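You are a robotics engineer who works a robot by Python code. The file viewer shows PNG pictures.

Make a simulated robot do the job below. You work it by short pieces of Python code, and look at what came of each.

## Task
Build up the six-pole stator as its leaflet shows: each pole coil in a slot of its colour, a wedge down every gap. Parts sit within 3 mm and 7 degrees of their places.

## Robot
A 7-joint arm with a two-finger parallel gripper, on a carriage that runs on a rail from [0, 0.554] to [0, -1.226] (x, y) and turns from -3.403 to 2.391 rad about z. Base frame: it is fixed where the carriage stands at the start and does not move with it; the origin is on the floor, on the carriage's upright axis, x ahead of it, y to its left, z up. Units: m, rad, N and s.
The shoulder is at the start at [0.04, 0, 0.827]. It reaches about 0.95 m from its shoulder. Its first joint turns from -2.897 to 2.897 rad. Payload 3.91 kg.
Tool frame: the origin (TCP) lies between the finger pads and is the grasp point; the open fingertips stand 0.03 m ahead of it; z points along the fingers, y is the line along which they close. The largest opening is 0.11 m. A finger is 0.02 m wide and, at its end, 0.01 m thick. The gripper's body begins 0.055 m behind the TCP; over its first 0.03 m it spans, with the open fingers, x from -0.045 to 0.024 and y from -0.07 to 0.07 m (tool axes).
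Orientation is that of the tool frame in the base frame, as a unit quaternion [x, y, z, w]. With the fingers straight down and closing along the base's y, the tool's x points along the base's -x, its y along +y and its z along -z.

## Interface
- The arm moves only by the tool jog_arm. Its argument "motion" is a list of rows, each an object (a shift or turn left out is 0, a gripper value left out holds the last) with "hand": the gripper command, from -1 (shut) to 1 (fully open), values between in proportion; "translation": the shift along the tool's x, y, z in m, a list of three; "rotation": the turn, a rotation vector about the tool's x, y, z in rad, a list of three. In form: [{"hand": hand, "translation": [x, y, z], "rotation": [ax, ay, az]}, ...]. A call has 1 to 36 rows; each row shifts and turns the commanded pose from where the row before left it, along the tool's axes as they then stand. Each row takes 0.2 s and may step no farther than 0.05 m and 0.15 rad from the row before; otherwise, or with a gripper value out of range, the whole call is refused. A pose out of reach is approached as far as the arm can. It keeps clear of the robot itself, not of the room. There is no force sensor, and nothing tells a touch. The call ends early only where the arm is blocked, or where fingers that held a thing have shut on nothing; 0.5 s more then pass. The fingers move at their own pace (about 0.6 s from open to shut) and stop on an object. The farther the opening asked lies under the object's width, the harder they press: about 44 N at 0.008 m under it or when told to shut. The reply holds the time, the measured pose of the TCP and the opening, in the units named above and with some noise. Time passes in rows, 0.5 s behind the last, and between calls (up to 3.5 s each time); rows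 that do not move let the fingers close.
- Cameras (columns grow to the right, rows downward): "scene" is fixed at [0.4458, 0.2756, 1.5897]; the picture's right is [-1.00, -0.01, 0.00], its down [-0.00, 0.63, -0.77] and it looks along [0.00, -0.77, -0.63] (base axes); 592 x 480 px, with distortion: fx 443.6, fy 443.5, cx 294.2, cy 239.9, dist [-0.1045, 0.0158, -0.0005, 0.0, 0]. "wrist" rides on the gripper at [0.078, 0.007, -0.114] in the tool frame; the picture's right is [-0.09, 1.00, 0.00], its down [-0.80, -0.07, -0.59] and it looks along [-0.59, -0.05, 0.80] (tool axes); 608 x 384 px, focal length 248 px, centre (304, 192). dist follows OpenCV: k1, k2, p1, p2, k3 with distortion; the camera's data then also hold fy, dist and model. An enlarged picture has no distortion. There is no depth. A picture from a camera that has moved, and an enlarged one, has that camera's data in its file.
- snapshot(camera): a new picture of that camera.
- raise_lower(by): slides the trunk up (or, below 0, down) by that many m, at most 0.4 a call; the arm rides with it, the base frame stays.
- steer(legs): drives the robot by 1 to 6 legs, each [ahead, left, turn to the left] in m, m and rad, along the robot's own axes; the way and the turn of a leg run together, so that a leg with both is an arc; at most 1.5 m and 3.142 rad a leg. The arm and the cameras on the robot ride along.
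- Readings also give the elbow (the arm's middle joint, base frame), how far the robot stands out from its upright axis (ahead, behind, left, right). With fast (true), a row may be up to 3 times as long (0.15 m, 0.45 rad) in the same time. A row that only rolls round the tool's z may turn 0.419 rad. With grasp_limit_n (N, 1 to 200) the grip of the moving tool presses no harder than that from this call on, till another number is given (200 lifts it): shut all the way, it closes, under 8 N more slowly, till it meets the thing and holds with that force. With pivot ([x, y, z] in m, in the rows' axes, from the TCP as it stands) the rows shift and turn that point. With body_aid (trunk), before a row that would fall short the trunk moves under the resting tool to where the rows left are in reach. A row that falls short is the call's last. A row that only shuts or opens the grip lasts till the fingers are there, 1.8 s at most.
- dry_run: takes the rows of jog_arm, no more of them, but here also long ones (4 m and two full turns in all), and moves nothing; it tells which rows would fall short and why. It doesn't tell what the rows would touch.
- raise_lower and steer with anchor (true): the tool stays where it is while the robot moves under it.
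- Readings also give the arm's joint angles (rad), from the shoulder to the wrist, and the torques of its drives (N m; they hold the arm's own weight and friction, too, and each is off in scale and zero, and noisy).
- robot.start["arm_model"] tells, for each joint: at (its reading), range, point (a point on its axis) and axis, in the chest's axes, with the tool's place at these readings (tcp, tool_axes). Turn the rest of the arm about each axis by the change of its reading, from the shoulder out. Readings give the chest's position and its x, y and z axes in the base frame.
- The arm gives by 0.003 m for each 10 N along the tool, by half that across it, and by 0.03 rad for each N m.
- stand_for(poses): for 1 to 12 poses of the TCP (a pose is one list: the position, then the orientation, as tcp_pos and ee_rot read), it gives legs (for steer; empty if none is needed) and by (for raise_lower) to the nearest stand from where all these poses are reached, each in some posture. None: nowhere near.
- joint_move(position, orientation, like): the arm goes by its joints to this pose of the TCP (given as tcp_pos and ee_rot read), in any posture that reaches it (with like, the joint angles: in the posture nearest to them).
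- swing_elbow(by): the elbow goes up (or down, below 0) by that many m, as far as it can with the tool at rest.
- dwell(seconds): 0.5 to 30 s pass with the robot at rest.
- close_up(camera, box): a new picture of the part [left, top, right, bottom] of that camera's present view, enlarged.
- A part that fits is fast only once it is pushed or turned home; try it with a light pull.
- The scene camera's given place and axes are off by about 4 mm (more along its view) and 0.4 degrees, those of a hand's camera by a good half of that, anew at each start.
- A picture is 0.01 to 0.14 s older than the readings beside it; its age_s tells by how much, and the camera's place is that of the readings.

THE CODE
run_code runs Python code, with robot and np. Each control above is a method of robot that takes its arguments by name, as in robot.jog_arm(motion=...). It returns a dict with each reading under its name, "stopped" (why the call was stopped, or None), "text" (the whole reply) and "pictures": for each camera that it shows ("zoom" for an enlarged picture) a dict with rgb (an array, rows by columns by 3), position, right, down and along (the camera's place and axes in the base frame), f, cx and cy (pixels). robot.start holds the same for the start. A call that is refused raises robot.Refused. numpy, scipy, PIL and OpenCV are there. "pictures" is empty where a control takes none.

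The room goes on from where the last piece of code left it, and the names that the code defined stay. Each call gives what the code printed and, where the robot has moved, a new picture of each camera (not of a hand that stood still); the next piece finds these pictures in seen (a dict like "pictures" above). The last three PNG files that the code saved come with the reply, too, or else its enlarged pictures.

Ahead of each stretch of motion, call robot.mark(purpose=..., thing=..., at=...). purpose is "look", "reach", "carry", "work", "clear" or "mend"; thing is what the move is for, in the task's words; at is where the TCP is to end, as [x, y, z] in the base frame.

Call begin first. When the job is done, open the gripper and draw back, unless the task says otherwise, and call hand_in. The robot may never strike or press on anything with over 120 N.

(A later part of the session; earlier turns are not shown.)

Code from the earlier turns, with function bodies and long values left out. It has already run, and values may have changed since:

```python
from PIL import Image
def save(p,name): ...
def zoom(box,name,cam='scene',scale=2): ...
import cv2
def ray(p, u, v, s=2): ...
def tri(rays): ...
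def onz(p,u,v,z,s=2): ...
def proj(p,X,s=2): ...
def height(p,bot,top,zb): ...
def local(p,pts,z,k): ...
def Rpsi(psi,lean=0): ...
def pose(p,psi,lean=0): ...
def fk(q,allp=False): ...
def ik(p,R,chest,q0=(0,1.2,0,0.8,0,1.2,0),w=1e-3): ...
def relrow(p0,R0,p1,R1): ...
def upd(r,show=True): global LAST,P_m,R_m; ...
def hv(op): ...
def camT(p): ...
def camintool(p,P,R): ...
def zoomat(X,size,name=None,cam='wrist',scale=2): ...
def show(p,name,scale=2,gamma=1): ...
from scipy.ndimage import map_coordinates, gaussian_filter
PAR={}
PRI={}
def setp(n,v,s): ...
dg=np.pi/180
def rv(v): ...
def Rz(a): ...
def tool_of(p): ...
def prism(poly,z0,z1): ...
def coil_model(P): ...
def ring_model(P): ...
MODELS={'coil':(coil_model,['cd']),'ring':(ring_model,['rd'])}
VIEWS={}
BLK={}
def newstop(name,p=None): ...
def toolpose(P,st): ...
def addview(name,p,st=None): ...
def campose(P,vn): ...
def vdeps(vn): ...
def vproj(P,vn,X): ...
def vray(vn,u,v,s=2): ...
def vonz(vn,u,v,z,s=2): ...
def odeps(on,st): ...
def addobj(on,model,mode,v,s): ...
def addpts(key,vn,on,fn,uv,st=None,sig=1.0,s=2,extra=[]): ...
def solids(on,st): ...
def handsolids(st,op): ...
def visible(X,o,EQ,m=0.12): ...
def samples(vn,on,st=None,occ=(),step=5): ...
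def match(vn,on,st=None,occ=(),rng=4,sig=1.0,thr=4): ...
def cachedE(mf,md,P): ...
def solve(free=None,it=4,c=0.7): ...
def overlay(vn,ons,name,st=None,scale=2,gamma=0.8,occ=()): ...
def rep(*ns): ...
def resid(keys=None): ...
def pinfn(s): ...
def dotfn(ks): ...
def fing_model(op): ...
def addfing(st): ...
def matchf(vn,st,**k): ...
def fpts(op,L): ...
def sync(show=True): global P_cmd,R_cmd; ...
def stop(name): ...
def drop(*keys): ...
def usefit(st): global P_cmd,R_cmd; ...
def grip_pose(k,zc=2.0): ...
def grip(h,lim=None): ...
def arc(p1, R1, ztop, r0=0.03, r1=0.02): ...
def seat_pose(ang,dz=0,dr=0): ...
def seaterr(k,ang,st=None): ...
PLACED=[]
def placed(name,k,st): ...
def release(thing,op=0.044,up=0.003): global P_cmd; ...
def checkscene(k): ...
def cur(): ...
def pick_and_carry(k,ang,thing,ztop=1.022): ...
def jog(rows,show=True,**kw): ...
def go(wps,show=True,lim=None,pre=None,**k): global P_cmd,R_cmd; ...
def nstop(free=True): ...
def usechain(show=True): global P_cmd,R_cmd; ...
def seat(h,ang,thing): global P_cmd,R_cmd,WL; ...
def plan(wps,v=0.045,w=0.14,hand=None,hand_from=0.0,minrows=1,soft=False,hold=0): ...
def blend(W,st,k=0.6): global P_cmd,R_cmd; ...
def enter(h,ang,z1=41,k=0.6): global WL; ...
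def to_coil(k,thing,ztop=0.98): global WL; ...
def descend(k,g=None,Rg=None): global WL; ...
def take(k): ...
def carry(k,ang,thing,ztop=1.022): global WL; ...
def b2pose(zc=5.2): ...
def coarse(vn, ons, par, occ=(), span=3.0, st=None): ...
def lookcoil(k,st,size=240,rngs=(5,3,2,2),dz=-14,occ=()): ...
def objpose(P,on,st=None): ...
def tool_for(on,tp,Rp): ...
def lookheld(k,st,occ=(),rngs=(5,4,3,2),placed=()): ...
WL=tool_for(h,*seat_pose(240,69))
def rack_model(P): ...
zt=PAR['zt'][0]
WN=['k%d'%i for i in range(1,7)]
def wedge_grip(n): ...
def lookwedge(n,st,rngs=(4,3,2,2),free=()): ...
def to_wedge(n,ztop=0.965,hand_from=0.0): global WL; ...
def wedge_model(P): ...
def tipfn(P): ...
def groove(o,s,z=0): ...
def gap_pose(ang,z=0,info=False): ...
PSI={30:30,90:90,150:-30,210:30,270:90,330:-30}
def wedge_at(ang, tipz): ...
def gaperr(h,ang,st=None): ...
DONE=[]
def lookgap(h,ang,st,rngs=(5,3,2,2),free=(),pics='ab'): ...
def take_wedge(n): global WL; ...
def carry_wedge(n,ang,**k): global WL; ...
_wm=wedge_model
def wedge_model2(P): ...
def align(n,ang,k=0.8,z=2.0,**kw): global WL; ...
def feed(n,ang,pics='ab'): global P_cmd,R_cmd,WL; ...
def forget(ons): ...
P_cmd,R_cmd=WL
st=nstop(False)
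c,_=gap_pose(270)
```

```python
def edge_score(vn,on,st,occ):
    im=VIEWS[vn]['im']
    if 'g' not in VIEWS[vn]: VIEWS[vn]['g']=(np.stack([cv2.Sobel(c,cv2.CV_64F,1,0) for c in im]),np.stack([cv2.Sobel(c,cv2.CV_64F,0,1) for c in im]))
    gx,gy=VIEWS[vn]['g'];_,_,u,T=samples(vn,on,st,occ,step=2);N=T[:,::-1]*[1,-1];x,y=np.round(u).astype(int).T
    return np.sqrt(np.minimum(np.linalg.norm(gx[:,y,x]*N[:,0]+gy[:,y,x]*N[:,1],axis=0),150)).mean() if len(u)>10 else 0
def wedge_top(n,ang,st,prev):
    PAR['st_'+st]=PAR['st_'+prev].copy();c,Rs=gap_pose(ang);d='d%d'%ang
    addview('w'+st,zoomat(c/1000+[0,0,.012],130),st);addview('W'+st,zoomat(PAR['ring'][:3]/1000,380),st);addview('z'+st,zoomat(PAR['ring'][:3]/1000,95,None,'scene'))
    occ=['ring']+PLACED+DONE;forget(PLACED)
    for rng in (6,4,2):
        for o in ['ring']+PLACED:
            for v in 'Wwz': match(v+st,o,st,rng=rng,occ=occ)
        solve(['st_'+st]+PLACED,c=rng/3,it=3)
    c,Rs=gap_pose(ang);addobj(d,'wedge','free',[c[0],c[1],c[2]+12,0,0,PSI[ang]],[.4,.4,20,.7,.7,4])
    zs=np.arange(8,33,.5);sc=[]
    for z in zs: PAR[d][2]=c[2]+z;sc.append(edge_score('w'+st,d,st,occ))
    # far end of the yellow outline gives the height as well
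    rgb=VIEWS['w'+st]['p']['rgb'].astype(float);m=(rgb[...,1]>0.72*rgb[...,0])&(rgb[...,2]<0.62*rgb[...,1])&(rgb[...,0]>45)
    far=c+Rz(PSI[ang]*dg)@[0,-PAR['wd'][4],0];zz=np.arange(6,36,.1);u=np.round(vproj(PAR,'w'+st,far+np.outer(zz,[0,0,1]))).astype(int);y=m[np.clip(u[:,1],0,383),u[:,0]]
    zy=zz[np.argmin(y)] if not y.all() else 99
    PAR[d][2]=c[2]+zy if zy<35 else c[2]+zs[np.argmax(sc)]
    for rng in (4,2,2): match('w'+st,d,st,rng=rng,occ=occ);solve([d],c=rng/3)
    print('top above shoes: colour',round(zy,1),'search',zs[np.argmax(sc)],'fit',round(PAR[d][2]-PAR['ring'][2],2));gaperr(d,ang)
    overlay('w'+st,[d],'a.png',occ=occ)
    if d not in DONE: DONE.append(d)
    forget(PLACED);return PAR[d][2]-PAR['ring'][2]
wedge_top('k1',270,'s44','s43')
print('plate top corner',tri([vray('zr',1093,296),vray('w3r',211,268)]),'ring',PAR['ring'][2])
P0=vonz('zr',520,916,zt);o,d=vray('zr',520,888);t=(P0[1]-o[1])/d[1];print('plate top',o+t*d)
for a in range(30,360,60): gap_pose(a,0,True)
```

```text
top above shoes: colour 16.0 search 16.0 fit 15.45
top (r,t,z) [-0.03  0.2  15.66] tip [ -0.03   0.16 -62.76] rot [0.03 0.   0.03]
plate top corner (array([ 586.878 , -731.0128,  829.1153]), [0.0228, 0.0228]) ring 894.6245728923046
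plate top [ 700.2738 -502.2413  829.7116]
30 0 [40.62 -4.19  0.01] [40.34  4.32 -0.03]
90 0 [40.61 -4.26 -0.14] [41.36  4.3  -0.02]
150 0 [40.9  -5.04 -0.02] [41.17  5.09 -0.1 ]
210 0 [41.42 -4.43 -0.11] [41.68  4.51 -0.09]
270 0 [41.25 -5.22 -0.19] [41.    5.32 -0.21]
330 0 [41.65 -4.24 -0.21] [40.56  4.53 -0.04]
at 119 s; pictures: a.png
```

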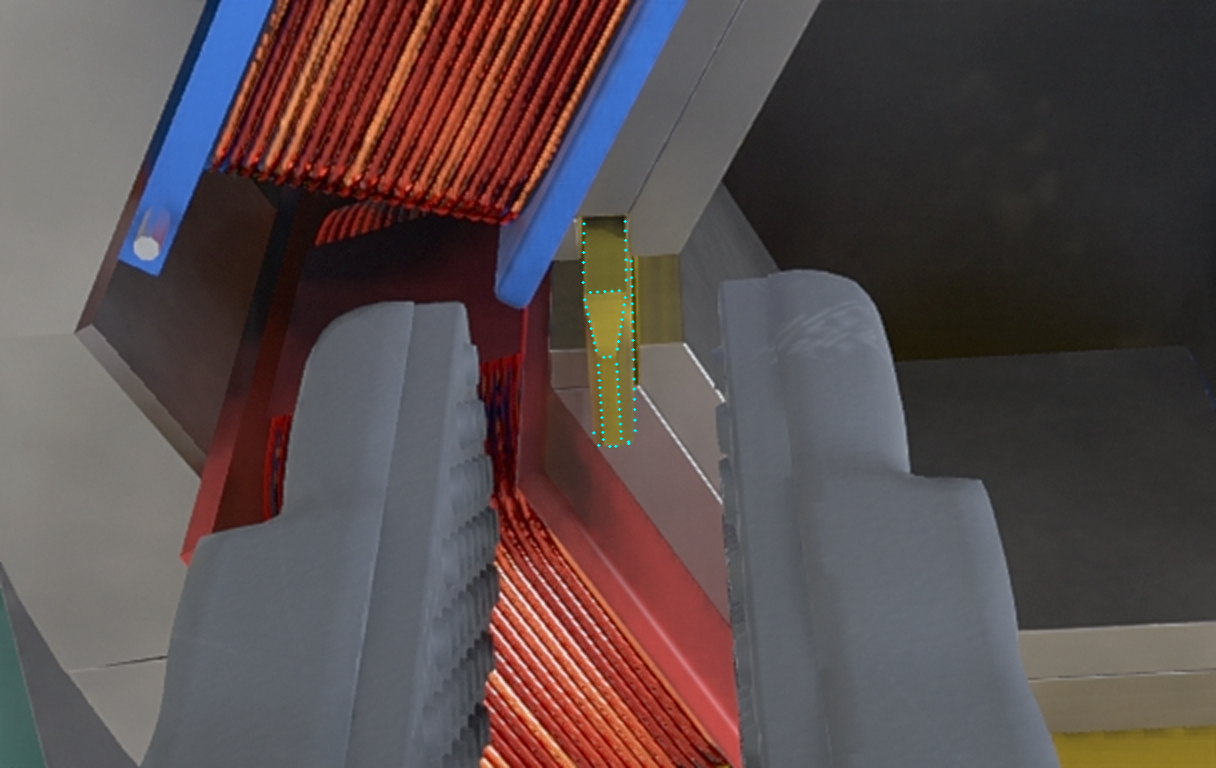

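```python
def sweep(v1,v2,cx,cy,hw,zs):
    X,Y=np.meshgrid(np.arange(-hw,hw,.4)+cx,np.arange(-hw,hw,.4)+cy);out=[]
    for z in zs:
        I=[]
        for v in (v1,v2):
            u=vproj(PAR,v,np.stack([X,Y,X*0+z],-1));a=map_coordinates(VIEWS[v]['im'].mean(0),[u[...,1],u[...,0]],order=1);a=gaussian_filter(a,1.5)-gaussian_filter(a,10);I.append(a/a.std())
        out.append((I[0]*I[1]).mean())
    return zs[np.argmax(out)].round(2),np.max(out).round(2)
zs=np.arange(824,836,.1)
for a,b in (('Ws6','zr'),('Ws8','zr'),('Ws6','w1r'),('Ws8','w1r'),('Ws8','Ws14'),('Ws7','Ws13')): print(a,b,sweep(a,b,702,-620,22,zs))
print('zt',PAR['zt'],'rack floor',PAR['rack'][2]+PAR['kd'][4])
```

```text
Ws6 zr (np.float64(830.8), np.float64(0.01))
Ws8 zr (np.float64(824.0), np.float64(0.01))
Ws6 w1r (np.float64(829.6), np.float64(0.38))
Ws8 w1r (np.float64(833.4), np.float64(0.24))
Ws8 Ws14 (np.float64(835.6), np.float64(0.36))
Ws7 Ws13 (np.float64(830.6), np.float64(0.04))
zt [820.5783] rack floor 825.9323365111536
at 119 s; pictures: none, as the robot has not moved
```

```python
print(tri([vray('zr',816,428),vray('ws17',125,447)]),tri([vray('zr',729,389),vray('ws17',255,495)]))
def crop(vn,box,k,g=.6):
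    a=VIEWS[vn]['p']['rgb'][box[1]//2:box[3]//2,box[0]//2:box[2]//2];return cv2.resize((255*(a/255.)**g).astype(np.uint8),None,fx=k,fy=k,interpolation=cv2.INTER_CUBIC)
Image.fromarray(np.hstack([crop('zr',(700,330,860,450),8),crop('ws17',(110,420,270,540),8)])).save('a.png')
p=zoom([0,180,130,290],'b.png','wrist')
```

```text
(array([ 653.6267, -671.94  ,  830.6829]), [0.1329, 0.1329]) (array([ 678.1322, -684.009 ,  833.3712]), [0.4319, 0.4319])
at 119 s; pictures: a.png, b.png
```

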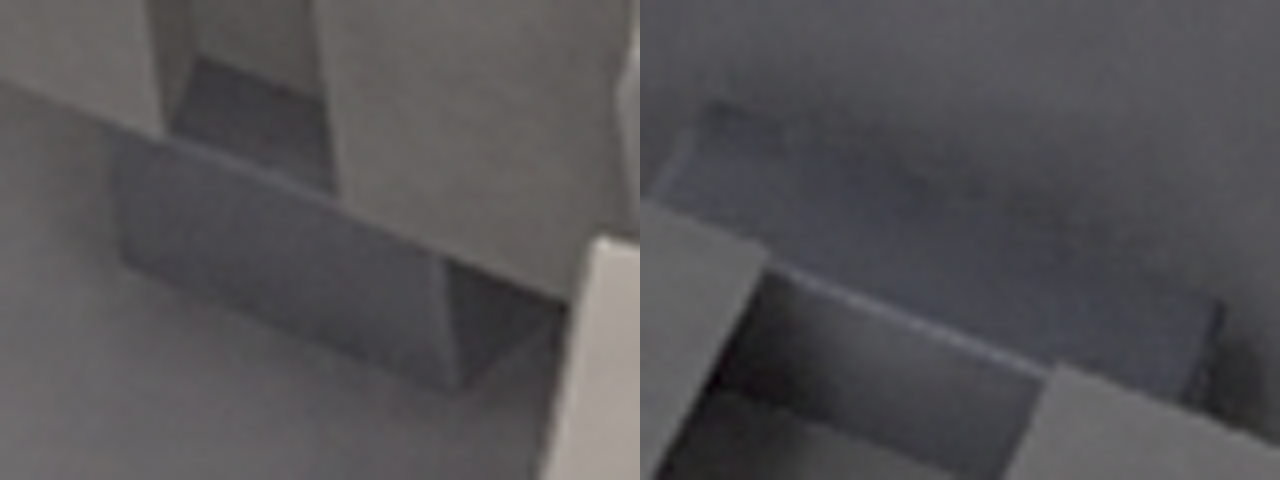

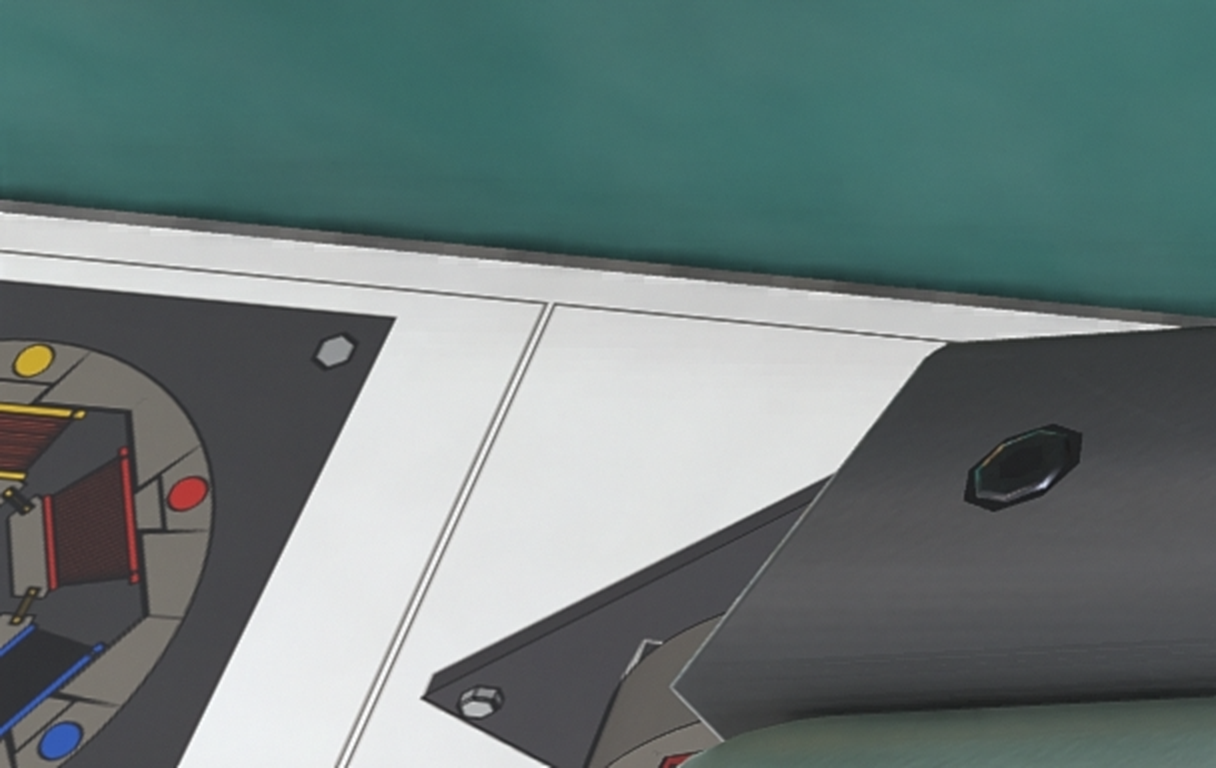

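```python
def scene_done(name='b.png'):
    addview('zD',zoomat(PAR['ring'][:3]/1000,95,None,'scene'));occ=['ring']+PLACED+DONE
    for rng in (3,2):
        for o in PLACED+DONE: match('zD',o,rng=rng,occ=occ)
        solve(PLACED+DONE,c=rng/3,it=3)
    for d in DONE: print(d,end=' ');gaperr(d,int(d[1:]))
    if name: overlay('zD',DONE,name,occ=occ)
    forget(PLACED)
P_cmd,R_cmd=WL
to_wedge('k2',0.965);scene_done()
```

```text
t 122.4 stop None tcp [ 0.6597 -0.868   0.9446] psi -0.08 z [ 0.      0.0028 -1.    ] open 0.0187
  q [0.124, 0.955, -0.311, 1.234, 0.307, 0.998, 1.101] tau [0.83, -23.87, -2.5, -7.48, 0.11, -0.19, 0.06] chest [-0.0009, -0.6826, 1.125]
  cam-tcp [ 659.8 -868.5  945.1] err mm [-1.45 -1.7  -0.22] rot err [ 0.34  0.06 -0.17]
k2 [ 660.05 -866.81  904.85    0.01   -1.21   -0.17] +- [0.03 0.07 0.09 0.13 0.04 0.13]
st_s45 [ 1.53 -0.21 -0.48 -0.03 -0.02  0.02] +- [0.05 0.14 0.21 0.07 0.04 0.04]
('ws45', 'k2') 78 med 0.20; ('ws45', 'rack') 46 med 0.22; ('zs45', 'k2') 58 med 0.16; 
landing [ 0.0892 -1.9063 -0.7067]
d270 top (r,t,z) [-0.21  0.57 14.94] tip [ -0.22   1.17 -63.48] rot [-0.44 -0.01  0.04]
at 122 s; pictures: scene, wrist, a.png, b.png
```

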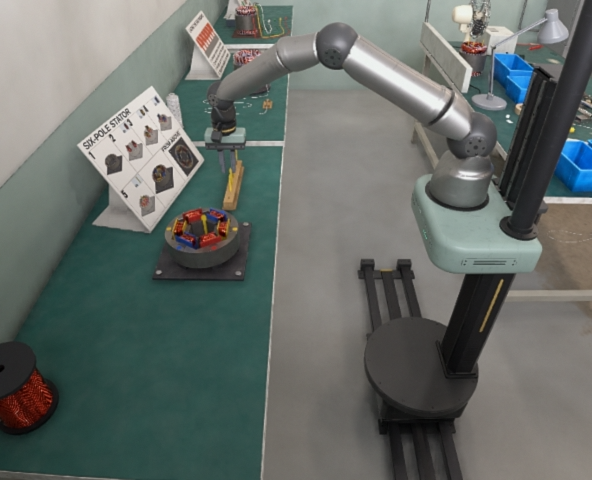

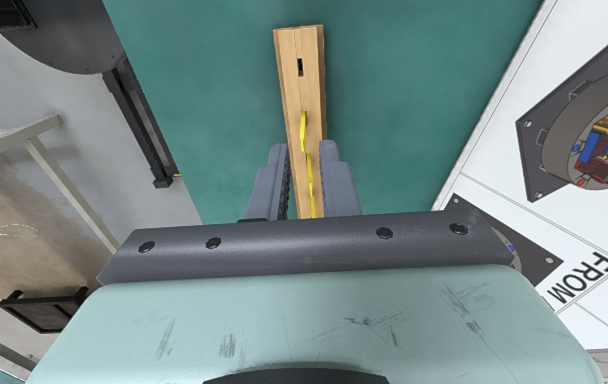

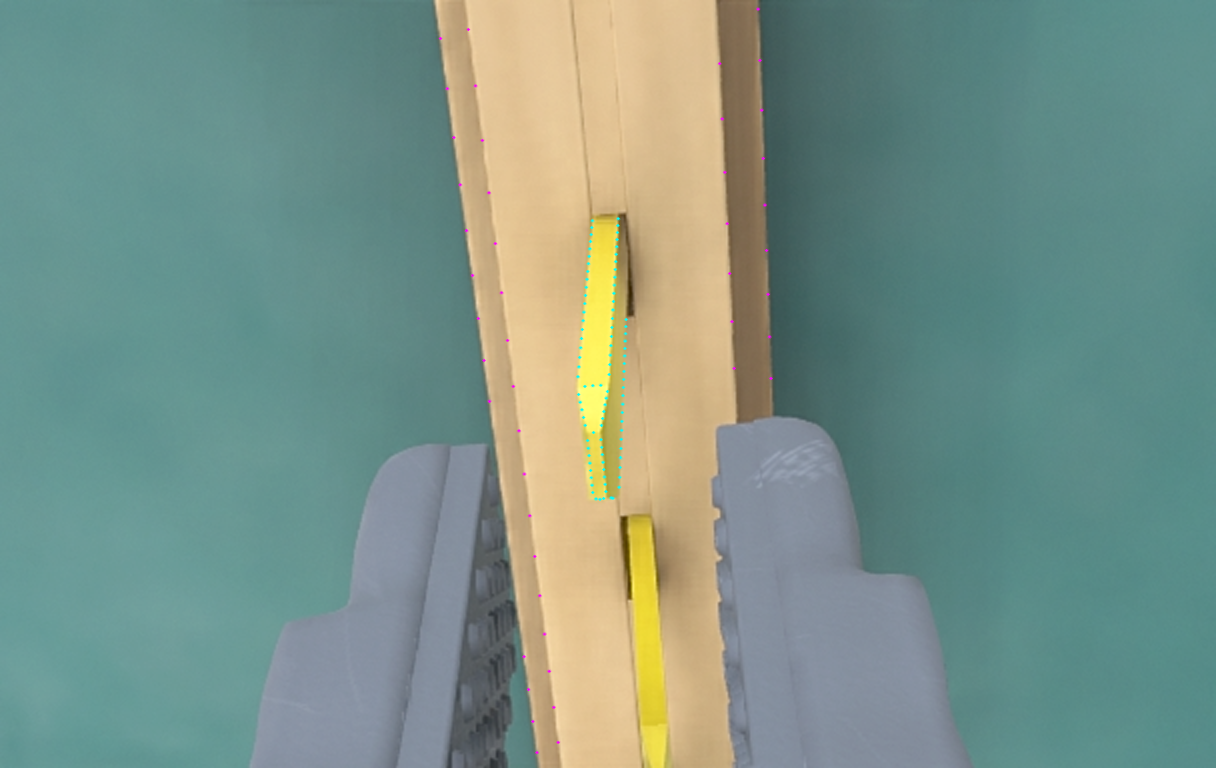

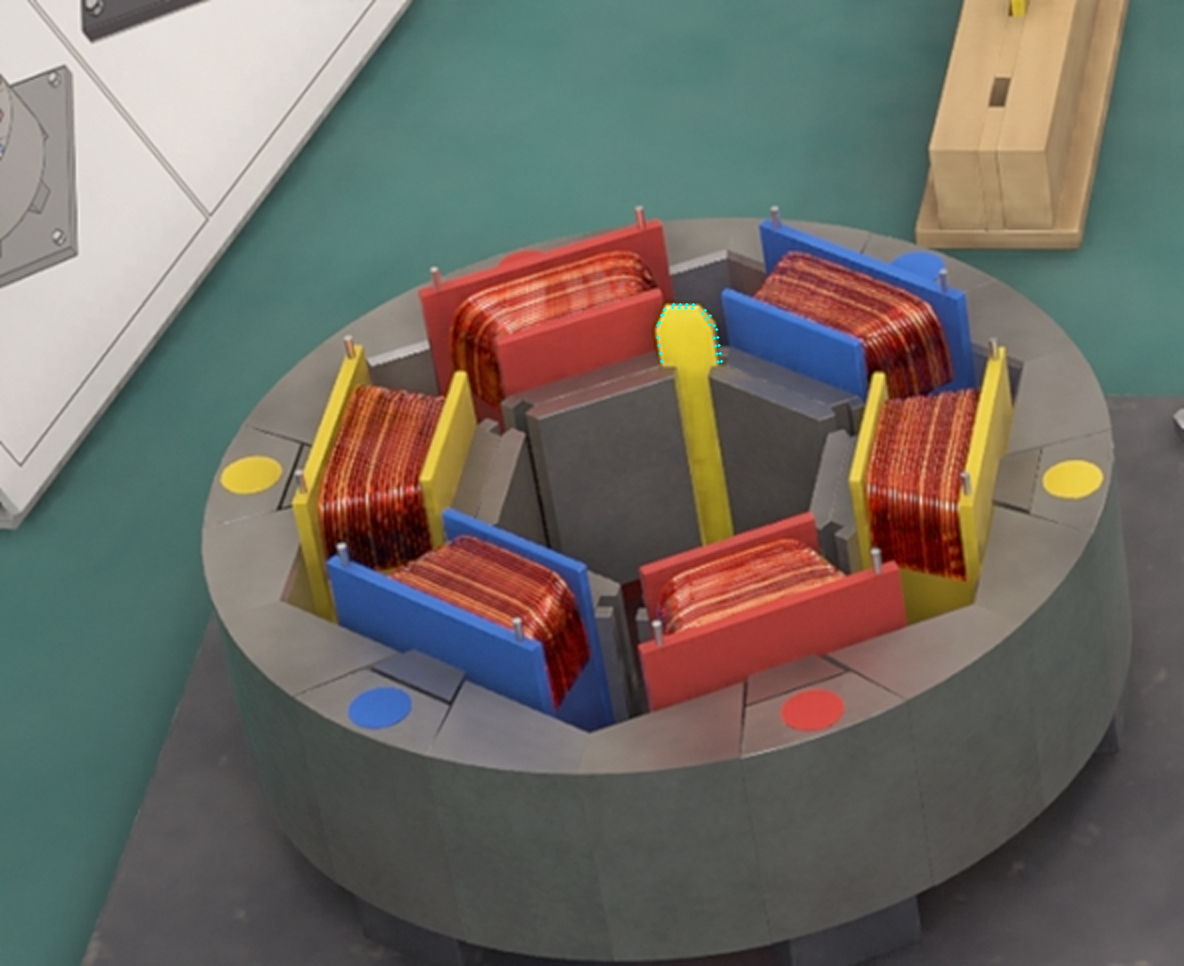

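```python
for d in DONE: forget([d])
take_wedge('k2');carry_wedge('k2',30)
```

```text
cam-tcp [ 660.2 -865.7  921.7] err mm [-0.97  1.14  1.36] rot err [ 0.36 -0.03 -0.09]
k2 [ 660.04 -866.81  904.86    0.01   -1.21   -0.22] +- [0.02 0.06 0.09 0.12 0.04 0.11]
st_s46 [ 1.02 -0.41 -0.5  -0.05  0.01 -0.04] +- [0.04 0.11 0.17 0.07 0.04 0.04]
('ws46', 'k2') 92 med 0.16; ('ws46', 'rack') 37 med 0.19; ('zs46', 'k2') 59 med 0.17; 
grip err [0.0539 0.7292 0.8584]
t 124.2 stop None tcp [ 0.6596 -0.8636  0.9211] psi 0.00 z [ 0.0014 -0.0042 -1.    ] open 0.0019
  q [0.117, 0.988, -0.307, 1.244, 0.311, 0.953, 1.103] tau [0.74, -24.37, -2.87, -7.1, 0.09, -0.17, 0.05] chest [-0.001, -0.6826, 1.125]
t 128.3 stop None tcp [ 0.7339 -0.5946  0.9944] psi 30.41 z [ 0.  0. -1.] open 0.0019
  q [-0.204, 1.052, -0.202, 0.864, 0.187, 1.241, 1.086] tau [1.32, -25.82, -1.81, -8.17, 0.12, -0.12, 0.07] chest [-0.001, -0.6825, 1.125]
  cam-tcp [ 734.9 -594.3  995.4] err mm [-1.6   1.01  0.03] rot err [-0.2  -0.09 -0.09]
hk2 [-0.77 -0.01 16.29 -0.08  0.25  0.07] +- [0.18 0.03 0.31 0.04 0.09 0.18]
st_s47 [ 1.16 -0.08 -0.02 -0.01 -0.04  0.1 ] +- [0.06 0.1  0.09 0.05 0.03 0.04]
('ws47', 'hk2') 79 med 0.29; ('zs47', 'hk2') 67 med 0.17; ('Ws47', 'ring') 275 med 0.15; ('ws47', 'p0') 192 med 0.17; ('ws47', 'p60') 128 med 0.45; 
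top (r,t,z) [ 0.09  1.06 84.3 ] tip [0.21 1.47 5.89] rot [ 0.3  -0.09  0.4 ]
landing [-0.4434  0.9336  0.0077]
at 128 s; pictures: scene, wrist, a.png, b.png
```

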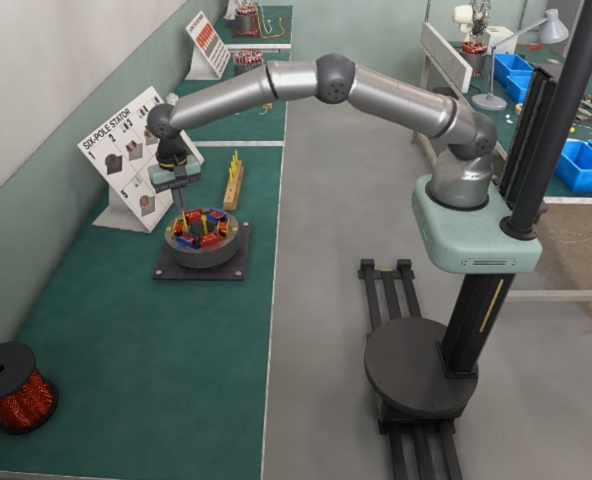

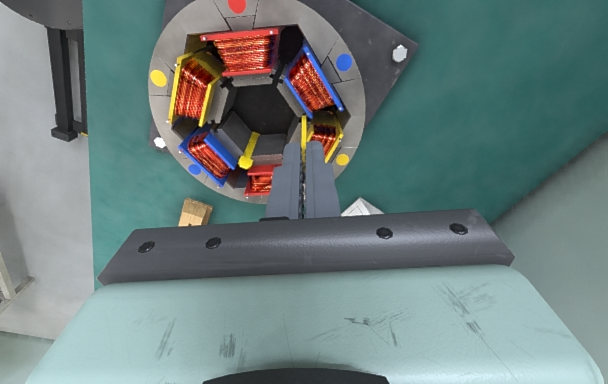

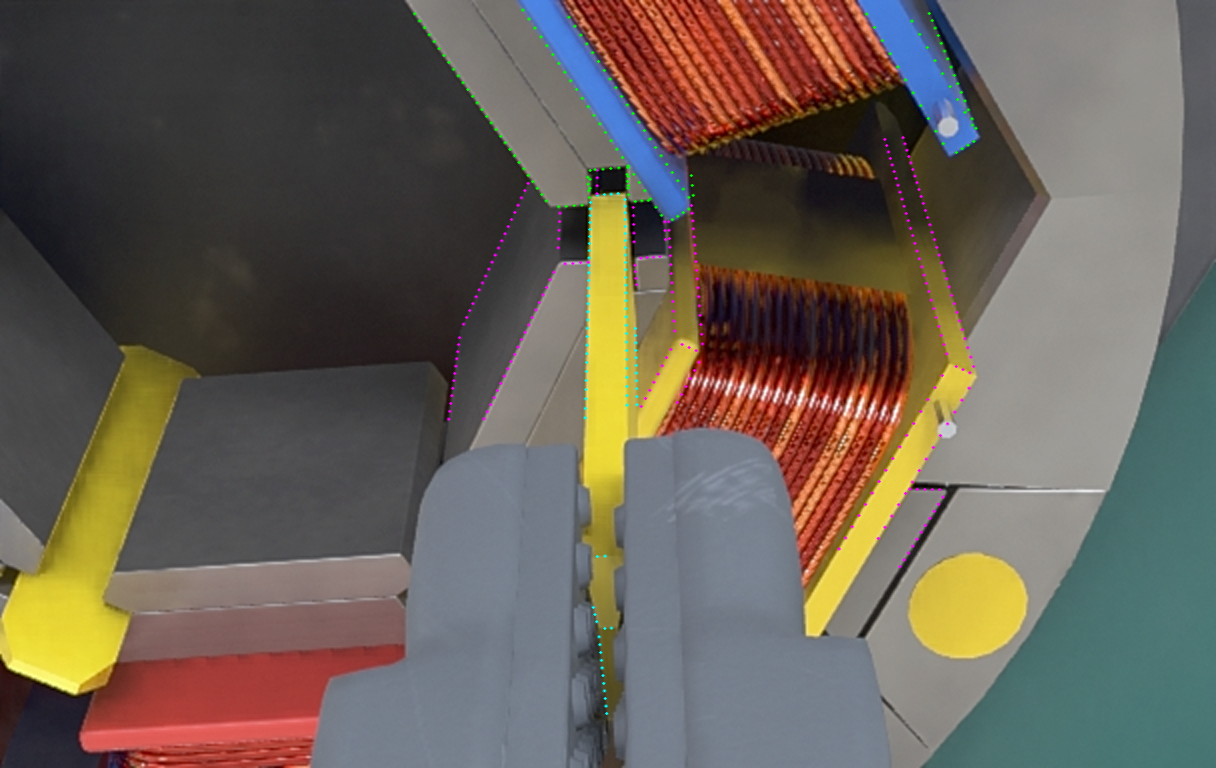

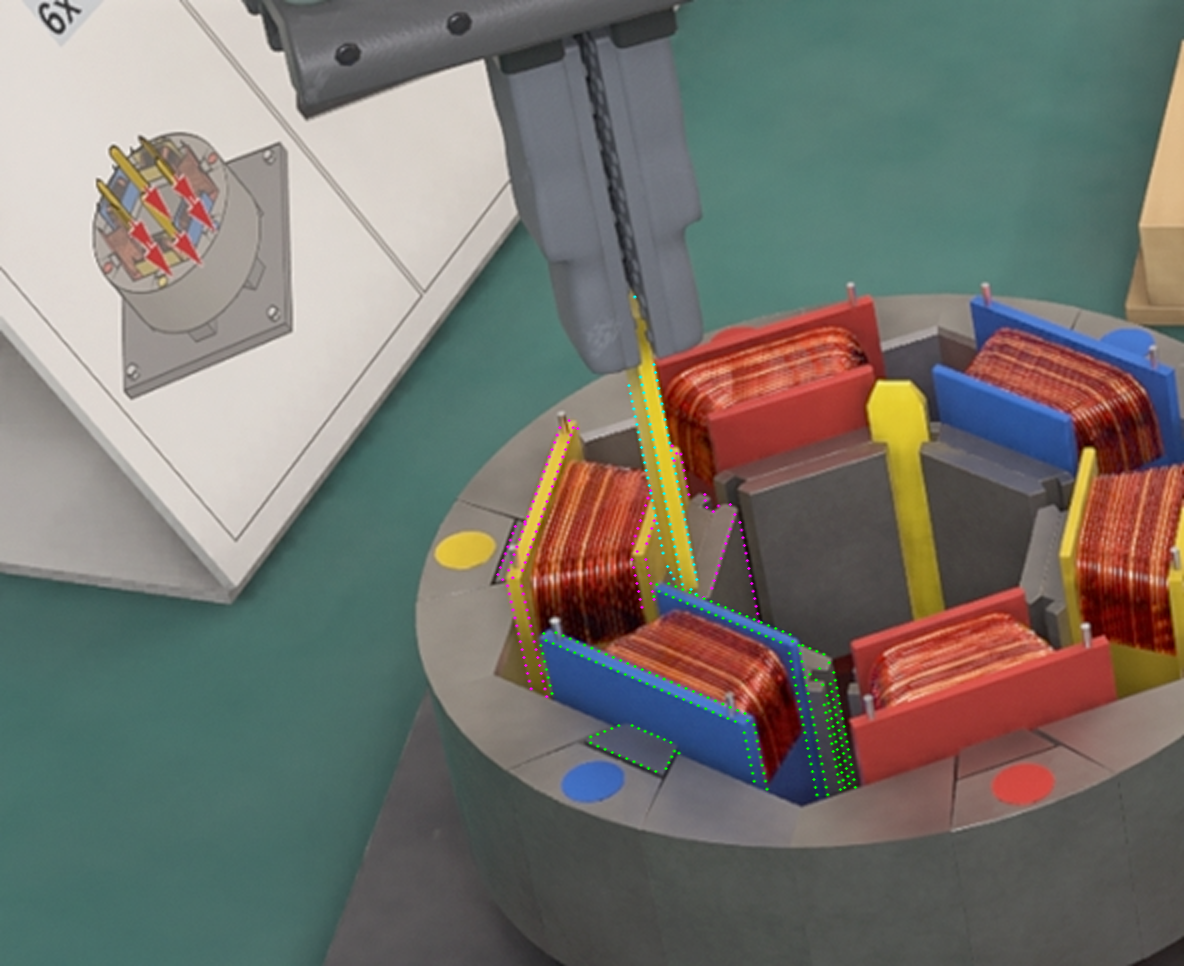

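```python
_lg=lookgap
def lookgap(h,ang,st,**k):
    forget(PLACED);return _lg(h,ang,st,**k)
def let_go(n,ang):
    global P_cmd,R_cmd
    prev=cur();P_cmd,R_cmd=WL
    robot.mark(purpose='clear',thing='wedge',at=(P_cmd+[0,0,0.02]).tolist())
    r=jog([{'hand':hv(0.018)}],show=False);st=nstop(False);return wedge_top(n,ang,st,prev)
def insert(n,ang):
    h='h'+n;tip=gaperr(h,ang,cur())
    if abs(tip[0])>0.5 or abs(tip[1])>0.9:
        tip=align(n,ang,pics='a')
        assert abs(tip[0])<0.75 and abs(tip[1])<1.2
    feed(n,ang,pics='a')
    tip=gaperr(h+'c',ang,cur());assert tip[2]<-45
    return let_go(n,ang)
insert('k2',30);show(VIEWS['z'+cur()]['p'],'b.png')
```

```text
top (r,t,z) [ 0.09  1.06 84.3 ] tip [0.21 1.47 5.89] rot [ 0.3  -0.09  0.4 ]
  cam-tcp [ 736.6 -594.7  991.1] err mm [ 0.04  0.6  -0.45] rot err [0.34 0.14 0.11]
hk2 [-0.76 -0.   16.26 -0.07  0.26  0.03] +- [0.15 0.03 0.27 0.03 0.07 0.13]
st_s48 [ 0.66 -0.92  0.04 -0.01 -0.04 -0.02] +- [0.06 0.09 0.09 0.05 0.03 0.03]
('ws48', 'hk2') 79 med 0.29; ('zs48', 'hk2') 64 med 0.16; ('Ws48', 'ring') 274 med 0.15; ('ws48', 'p0') 195 med 0.19; ('ws48', 'p60') 131 med 0.39; 
top (r,t,z) [ 0.47 -0.56 79.99] tip [ 0.56 -0.08  1.57] rot [ 0.35 -0.07  0.47]
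t 130.0 stop None tcp [ 0.7347 -0.5952  0.9809] psi 30.41 z [ 0.005  -0.0074 -1.    ] open 0.0019
  q [-0.209, 1.065, -0.206, 0.88, 0.183, 1.21, 1.087] tau [0.15, -25.84, -1.58, -7.6, 0.12, -0.04, 0.05] chest [-0.001, -0.6825, 1.125]
  cam-tcp [ 734.7 -594.9  980.3] err mm [-1.83  0.31 -0.23] rot err [-0.15  0.14  0.19]
hk2b [-0.65 -0.01 16.   -0.29  1.14  0.11] +- [0.32 0.04 0.59 0.07 0.59 0.18]
st_s49 [ 1.53 -0.22  0.6  -0.02 -0.11 -0.08] +- [0.07 0.08 0.08 0.05 0.04 0.03]
('ws49', 'hk2b') 76 med 0.27; ('zs49', 'hk2b') 52 med 0.19; ('Ws49', 'ring') 276 med 0.16; ('ws49', 'p0') 167 med 0.14; ('ws49', 'p60') 148 med 0.32; 
top (r,t,z) [-0.27  0.29 70.07] tip [-0.12  1.31 -8.35] rot [ 0.74 -0.11  0.39]
Traceback (most recent call last):
  File "code64", line 17, in <module>
    insert('k2',30);show(VIEWS['z'+cur()]['p'],'b.png')
    ~~~~~~^^^^^^^^^
  File "code64", line 14, in insert
    feed(n,ang,pics='a')
    ~~~~^^^^^^^^^^^^^^^^
  File "code57", line 7, in feed
    assert tip[2]<-7 and abs(tip[0])<1 and abs(tip[1])<1.3
           ^^^^^^^^^^^^^^^^^^^^^^^^^^^^^^^^^^^^^^^^^^^^^^^
AssertionError
at 130 s; pictures: scene, wrist, a.png
```

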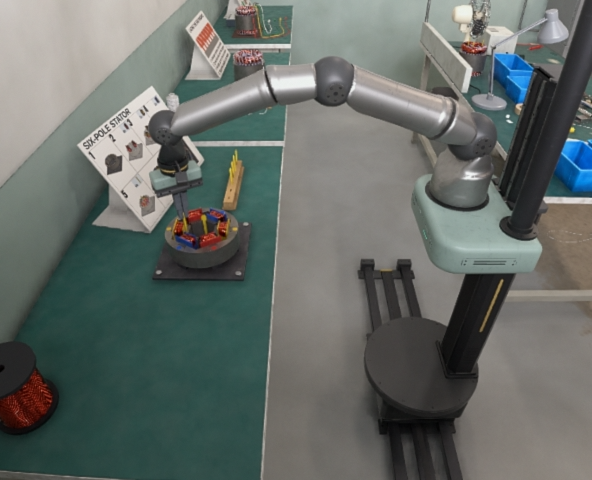

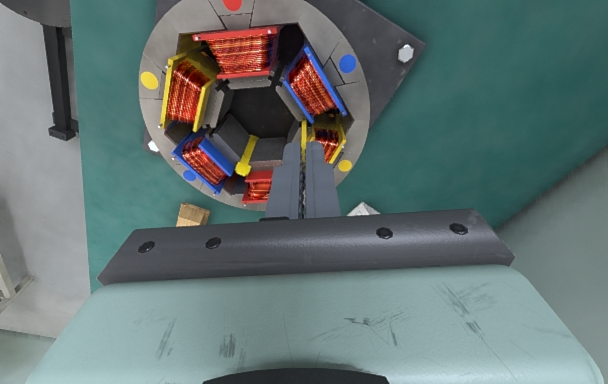

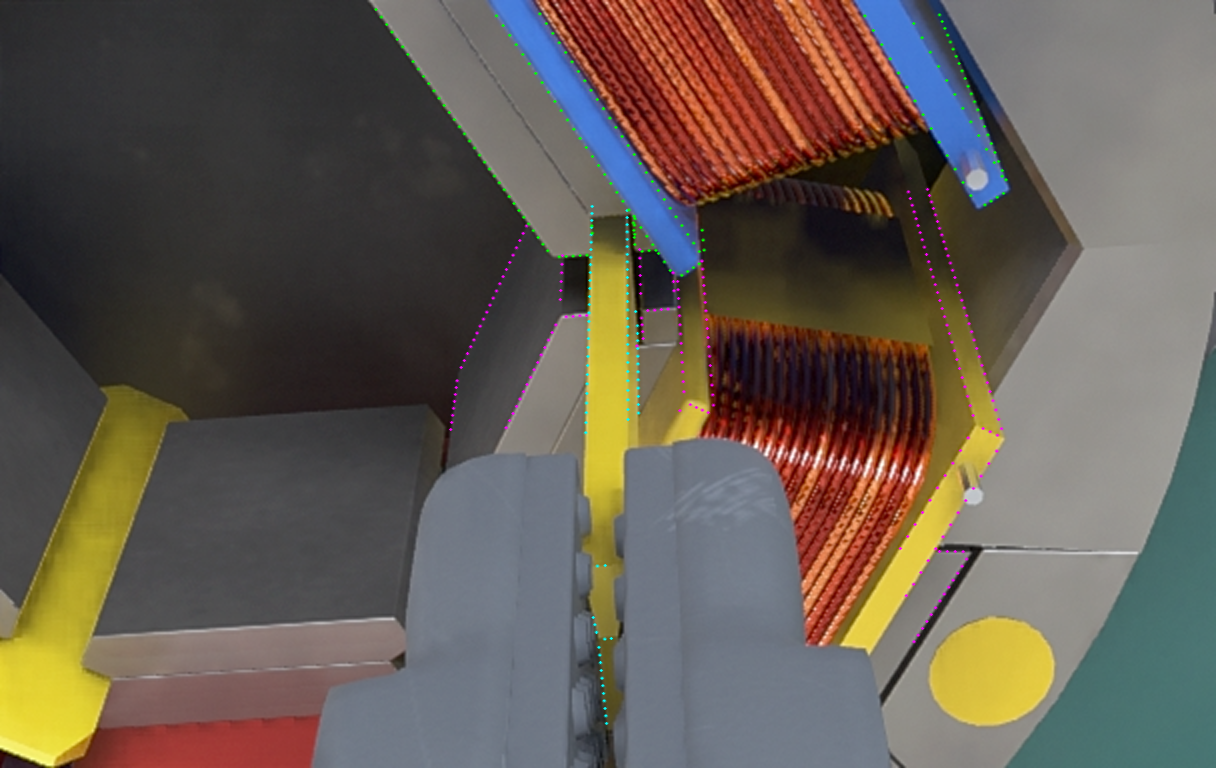

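```python
def zend_of(h,ang): return PAR['ring'][2]+14+1.2+30-PAR[h][2]-PAR['wd'][0]-gap_pose(ang)[0][2]
def feed1(n,ang,pics='a'):
    global WL,W2
    h='h'+n;blend(WL,cur(),0.6);W2=tool_for(h,*wedge_at(ang,zend_of(h,ang)))
    robot.mark(purpose='work',thing='wedge',at=W2[0].tolist())
    WL=tool_for(h,*wedge_at(ang,-9));r=go([WL],v=0.005)
    addobj(h+'b','wedge','held',PAR[h],[.3,.2,1,1,.4,1]);tip=lookgap(h+'b',ang,nstop(False),pics=pics)
    assert tip[2]<-7 and abs(tip[0])<1 and abs(tip[1])<1.6
def feed2(n,ang,pics='a'):
    global WL,P_cmd,R_cmd
    h='h'+n;P_cmd,R_cmd=WL;WL=W2;r=go([WL],v=0.012)
    addobj(h+'c','wedge','held',PAR[h+'b'],[.3,.1,.3,.3,.3,.5]);st=nstop(False);tip=lookgap(h+'c',ang,st,pics=pics);print('landing',toolpose(PAR,st)[0]-WL[0]*1000)
def feed(n,ang,pics='a'): feed1(n,ang,pics);feed2(n,ang,pics)
W2=(WL[0]+[0,0,(zend_of('hk2',30)+9)/1000],WL[1]);print(W2[0])
feed2('k2',30);assert gaperr('hk2c',30,cur())[2]<-45
let_go('k2',30);show(VIEWS['z'+cur()]['p'],'b.png')
```

```text
[ 0.7365 -0.5952  0.9398]
t 131.3 stop None tcp [ 0.7345 -0.5946  0.939 ] psi 30.41 z [ 0.0005 -0.0072 -1.    ] open 0.0019
  q [-0.206, 1.121, -0.199, 0.885, 0.188, 1.15, 1.084] tau [0.83, -26.84, -1.85, -8.04, 0.05, -0.24, 0.11] chest [-0.001, -0.6825, 1.125]
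  cam-tcp [ 736.  -594.7  939.4] err mm [-0.46  0.55 -0.45] rot err [-0.09  0.17  0.05]
hk2c [-0.64  0.01 16.01  0.01  1.14  0.06] +- [0.14 0.03 0.26 0.15 0.3  0.41]
st_s50 [ 1.07 -0.89 -0.05 -0.1  -0.    0.03] +- [0.05 0.05 0.07 0.05 0.04 0.03]
('ws50', 'hk2c') 18 med 0.32; ('zs50', 'hk2c') 3 med 0.35; ('Ws50', 'ring') 242 med 0.18; ('ws50', 'p0') 94 med 0.14; ('ws50', 'p60') 127 med 0.47; 
top (r,t,z) [ 0.37 -0.28 28.54] tip [ -0.07   0.81 -49.87] rot [0.8  0.32 0.41]
landing [ 0.6117 -0.3355 -0.5053]
top (r,t,z) [ 0.37 -0.28 28.54] tip [ -0.07   0.81 -49.87] rot [0.8  0.32 0.41]
  cam-tcp [ 736.1 -594.7  939.4] err mm [-0.43  0.55 -0.44] rot err [-0.09  0.16  0.06]
top above shoes: colour 14.5 search 14.5 fit 14.25
top (r,t,z) [-0.17 -0.05 14.19] tip [  0.11   0.11 -64.23] rot [ 0.11 -0.2   0.6 ]
at 132 s; pictures: scene, wrist, a.png, b.png
```

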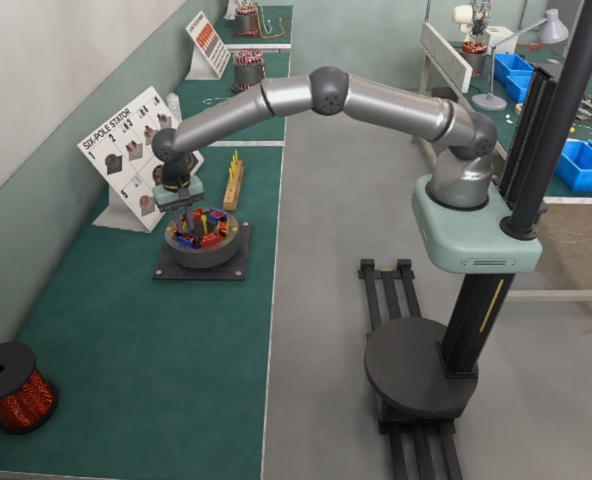

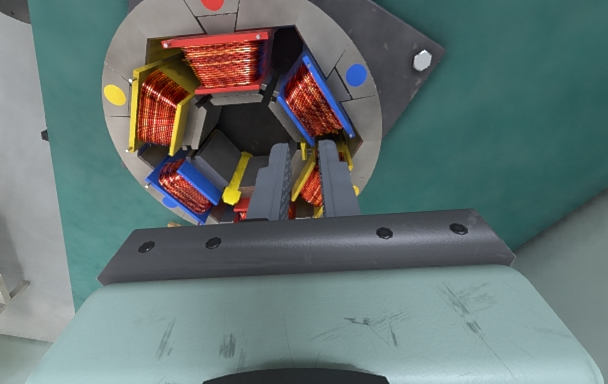

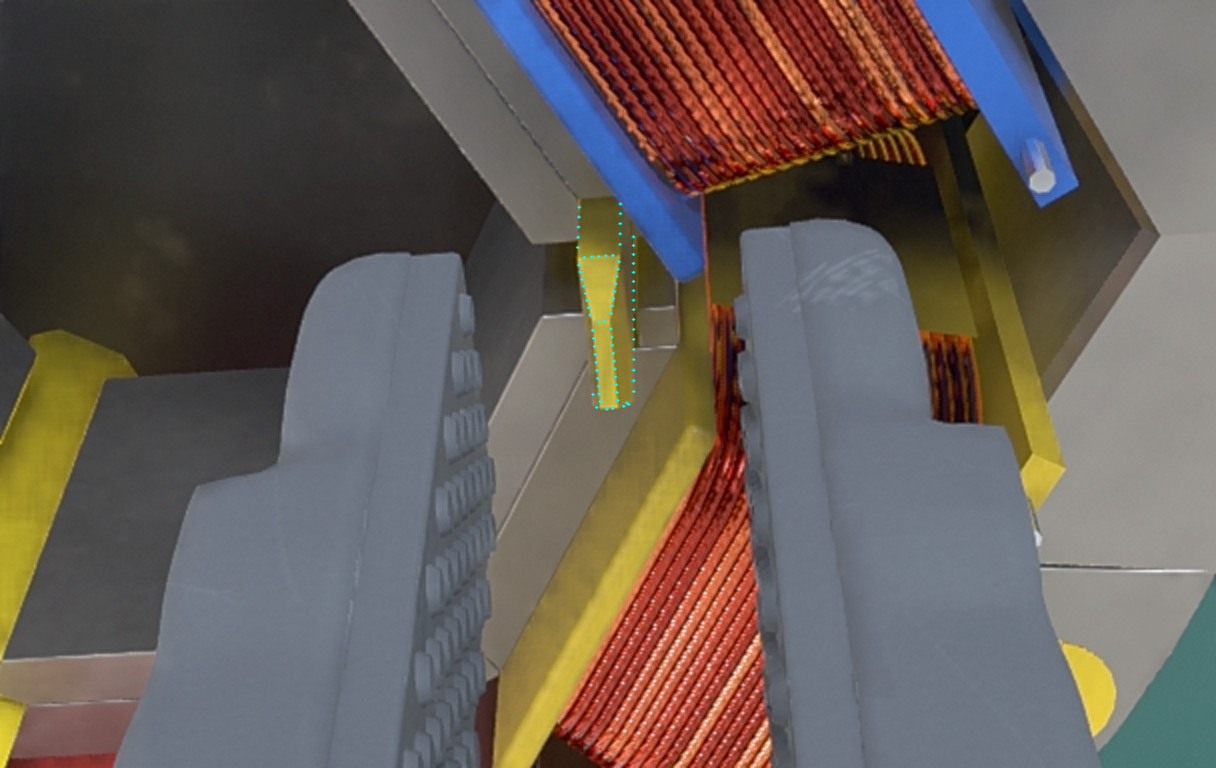

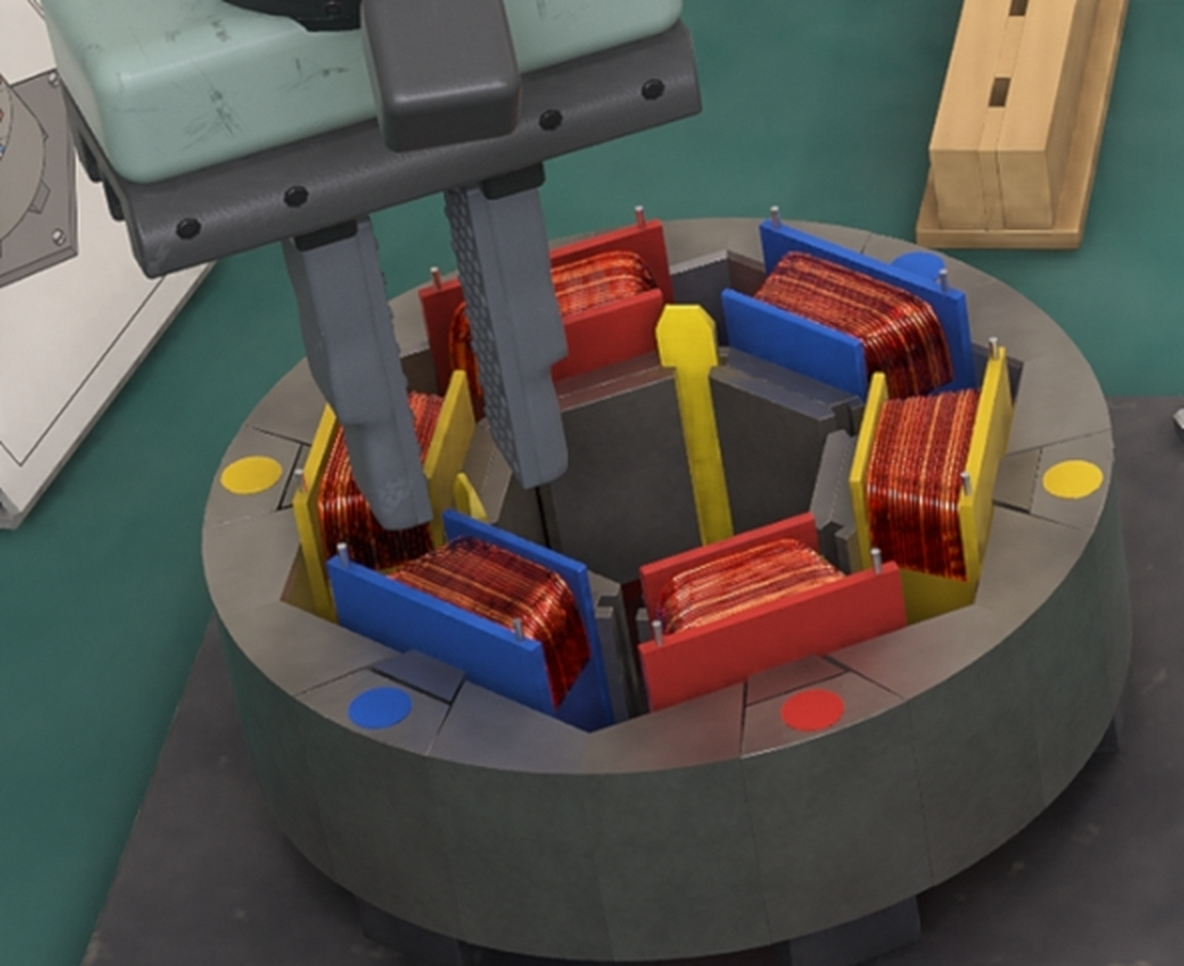

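```python
def fetch(n,ang):
    global P_cmd,R_cmd
    P_cmd,R_cmd=WL;old=PAR[n].copy()
    to_wedge(n,0.965);scene_done(None);forget(DONE)
    assert np.abs(PAR[n]-old)[:3].max()<2 and np.median(np.abs(BLK[('w'+cur(),n)][0](PAR)))<0.4 and np.median(np.abs(BLK[('z'+cur(),n)][0](PAR)))<0.4
    take_wedge(n);carry_wedge(n,ang);gap_pose(ang,0,True)
for n in WN[2:]: PRI[n][0][2]=904.85;PRI[n][1][2]=.2
solve(WN[2:])
fetch('k3',330)
```

```text
t 134.9 stop None tcp [ 0.6603 -0.9066  0.9462] psi 0.00 z [ 0.0028  0.     -1.    ] open 0.0176
  q [0.19, 0.988, -0.302, 1.164, 0.295, 1.028, 1.058] tau [0.36, -24.83, -2.84, -7.09, 0.06, -0.32, 0.05] chest [-0.0011, -0.6825, 1.125]
  cam-tcp [ 662.8 -908.3  945.5] err mm [ 0.71 -1.41  0.14] rot err [ 0.09 -0.17  0.18]
k3 [ 663.32 -906.93  904.82    0.05    1.24   -0.1 ] +- [0.03 0.11 0.12 0.22 0.06 0.16]
st_s52 [-0.67  0.4  -0.36 -0.01  0.07 -0.09] +- [0.05 0.21 0.34 0.08 0.04 0.04]
('ws52', 'k3') 80 med 0.22; ('ws52', 'rack') 45 med 0.24; ('zs52', 'k3') 58 med 0.13; 
landing [ 0.0392 -1.0035 -0.2286]
d270 top (r,t,z) [-0.    0.81 14.83] tip [ -0.04   1.47 -63.59] rot [-0.48 -0.03  0.15]
d30 top (r,t,z) [-0.25 -0.15 14.06] tip [  0.04  -0.06 -64.36] rot [ 0.07 -0.21  0.59]
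  cam-tcp [ 661.9 -907.1  921.3] err mm [-0.19 -0.15  1.  ] rot err [-0.03 -0.16  0.03]
k3 [ 663.32 -906.92  904.82    0.08    1.25   -0.18] +- [0.02 0.09 0.11 0.2  0.04 0.13]
st_s53 [ 0.32 -0.55 -0.07 -0.    0.07  0.03] +- [0.04 0.2  0.31 0.08 0.04 0.03]
('ws53', 'k3') 92 med 0.22; ('ws53', 'rack') 29 med 0.23; ('zs53', 'k3') 59 med 0.11; 
grip err [ 0.1222 -0.6947  0.9332]
t 136.4 stop None tcp [ 0.6613 -0.9062  0.9218] psi 0.00 z [ 0.0028  0.     -1.    ] open 0.0017
  q [0.194, 1.023, -0.295, 1.168, 0.302, 0.991, 1.054] tau [0.94, -24.77, -2.74, -7.25, 0.08, -0.21, 0.04] chest [-0.001, -0.6825, 1.125]
t 140.6 stop None tcp [ 0.7354 -0.6368  0.9938] psi -27.99 z [-0.0017 -0.001  -1.    ] open 0.0017
  q [-0.223, 1.065, -0.394, 0.881, 0.361, 1.251, 1.97] tau [0.8, -25.61, -2.91, -8.17, 0.17, -0.15, 0.06] chest [-0.0009, -0.6826, 1.125]
  cam-tcp [ 736.  -636.7  993.5] err mm [-1.43  0.89 -1.75] rot err [0.04 0.07 0.13]
hk3 [ 0.8   0.05 16.24  0.01 -0.09  0.08] +- [0.1  0.03 0.17 0.04 0.09 0.18]
st_s54 [ 1.26 -0.05  0.44  0.02 -0.    0.02] +- [0.07 0.11 0.09 0.05 0.04 0.03]
('ws54', 'hk3') 81 med 0.33; ('zs54', 'hk3') 70 med 0.17; ('Ws54', 'ring') 276 med 0.14; ('ws54', 'p300') 207 med 0.26; ('ws54', 'p0') 128 med 0.27; 
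top (r,t,z) [-0.49  0.82 83.04] tip [-0.6   0.56  4.62] rot [-0.19  0.09  1.88]
landing [-0.1608  0.8359 -1.3023]
330 0 [41.67 -4.39  0.1 ] [41.29  4.11  0.01]
at 141 s; pictures: scene, wrist, a.png, b.png
```

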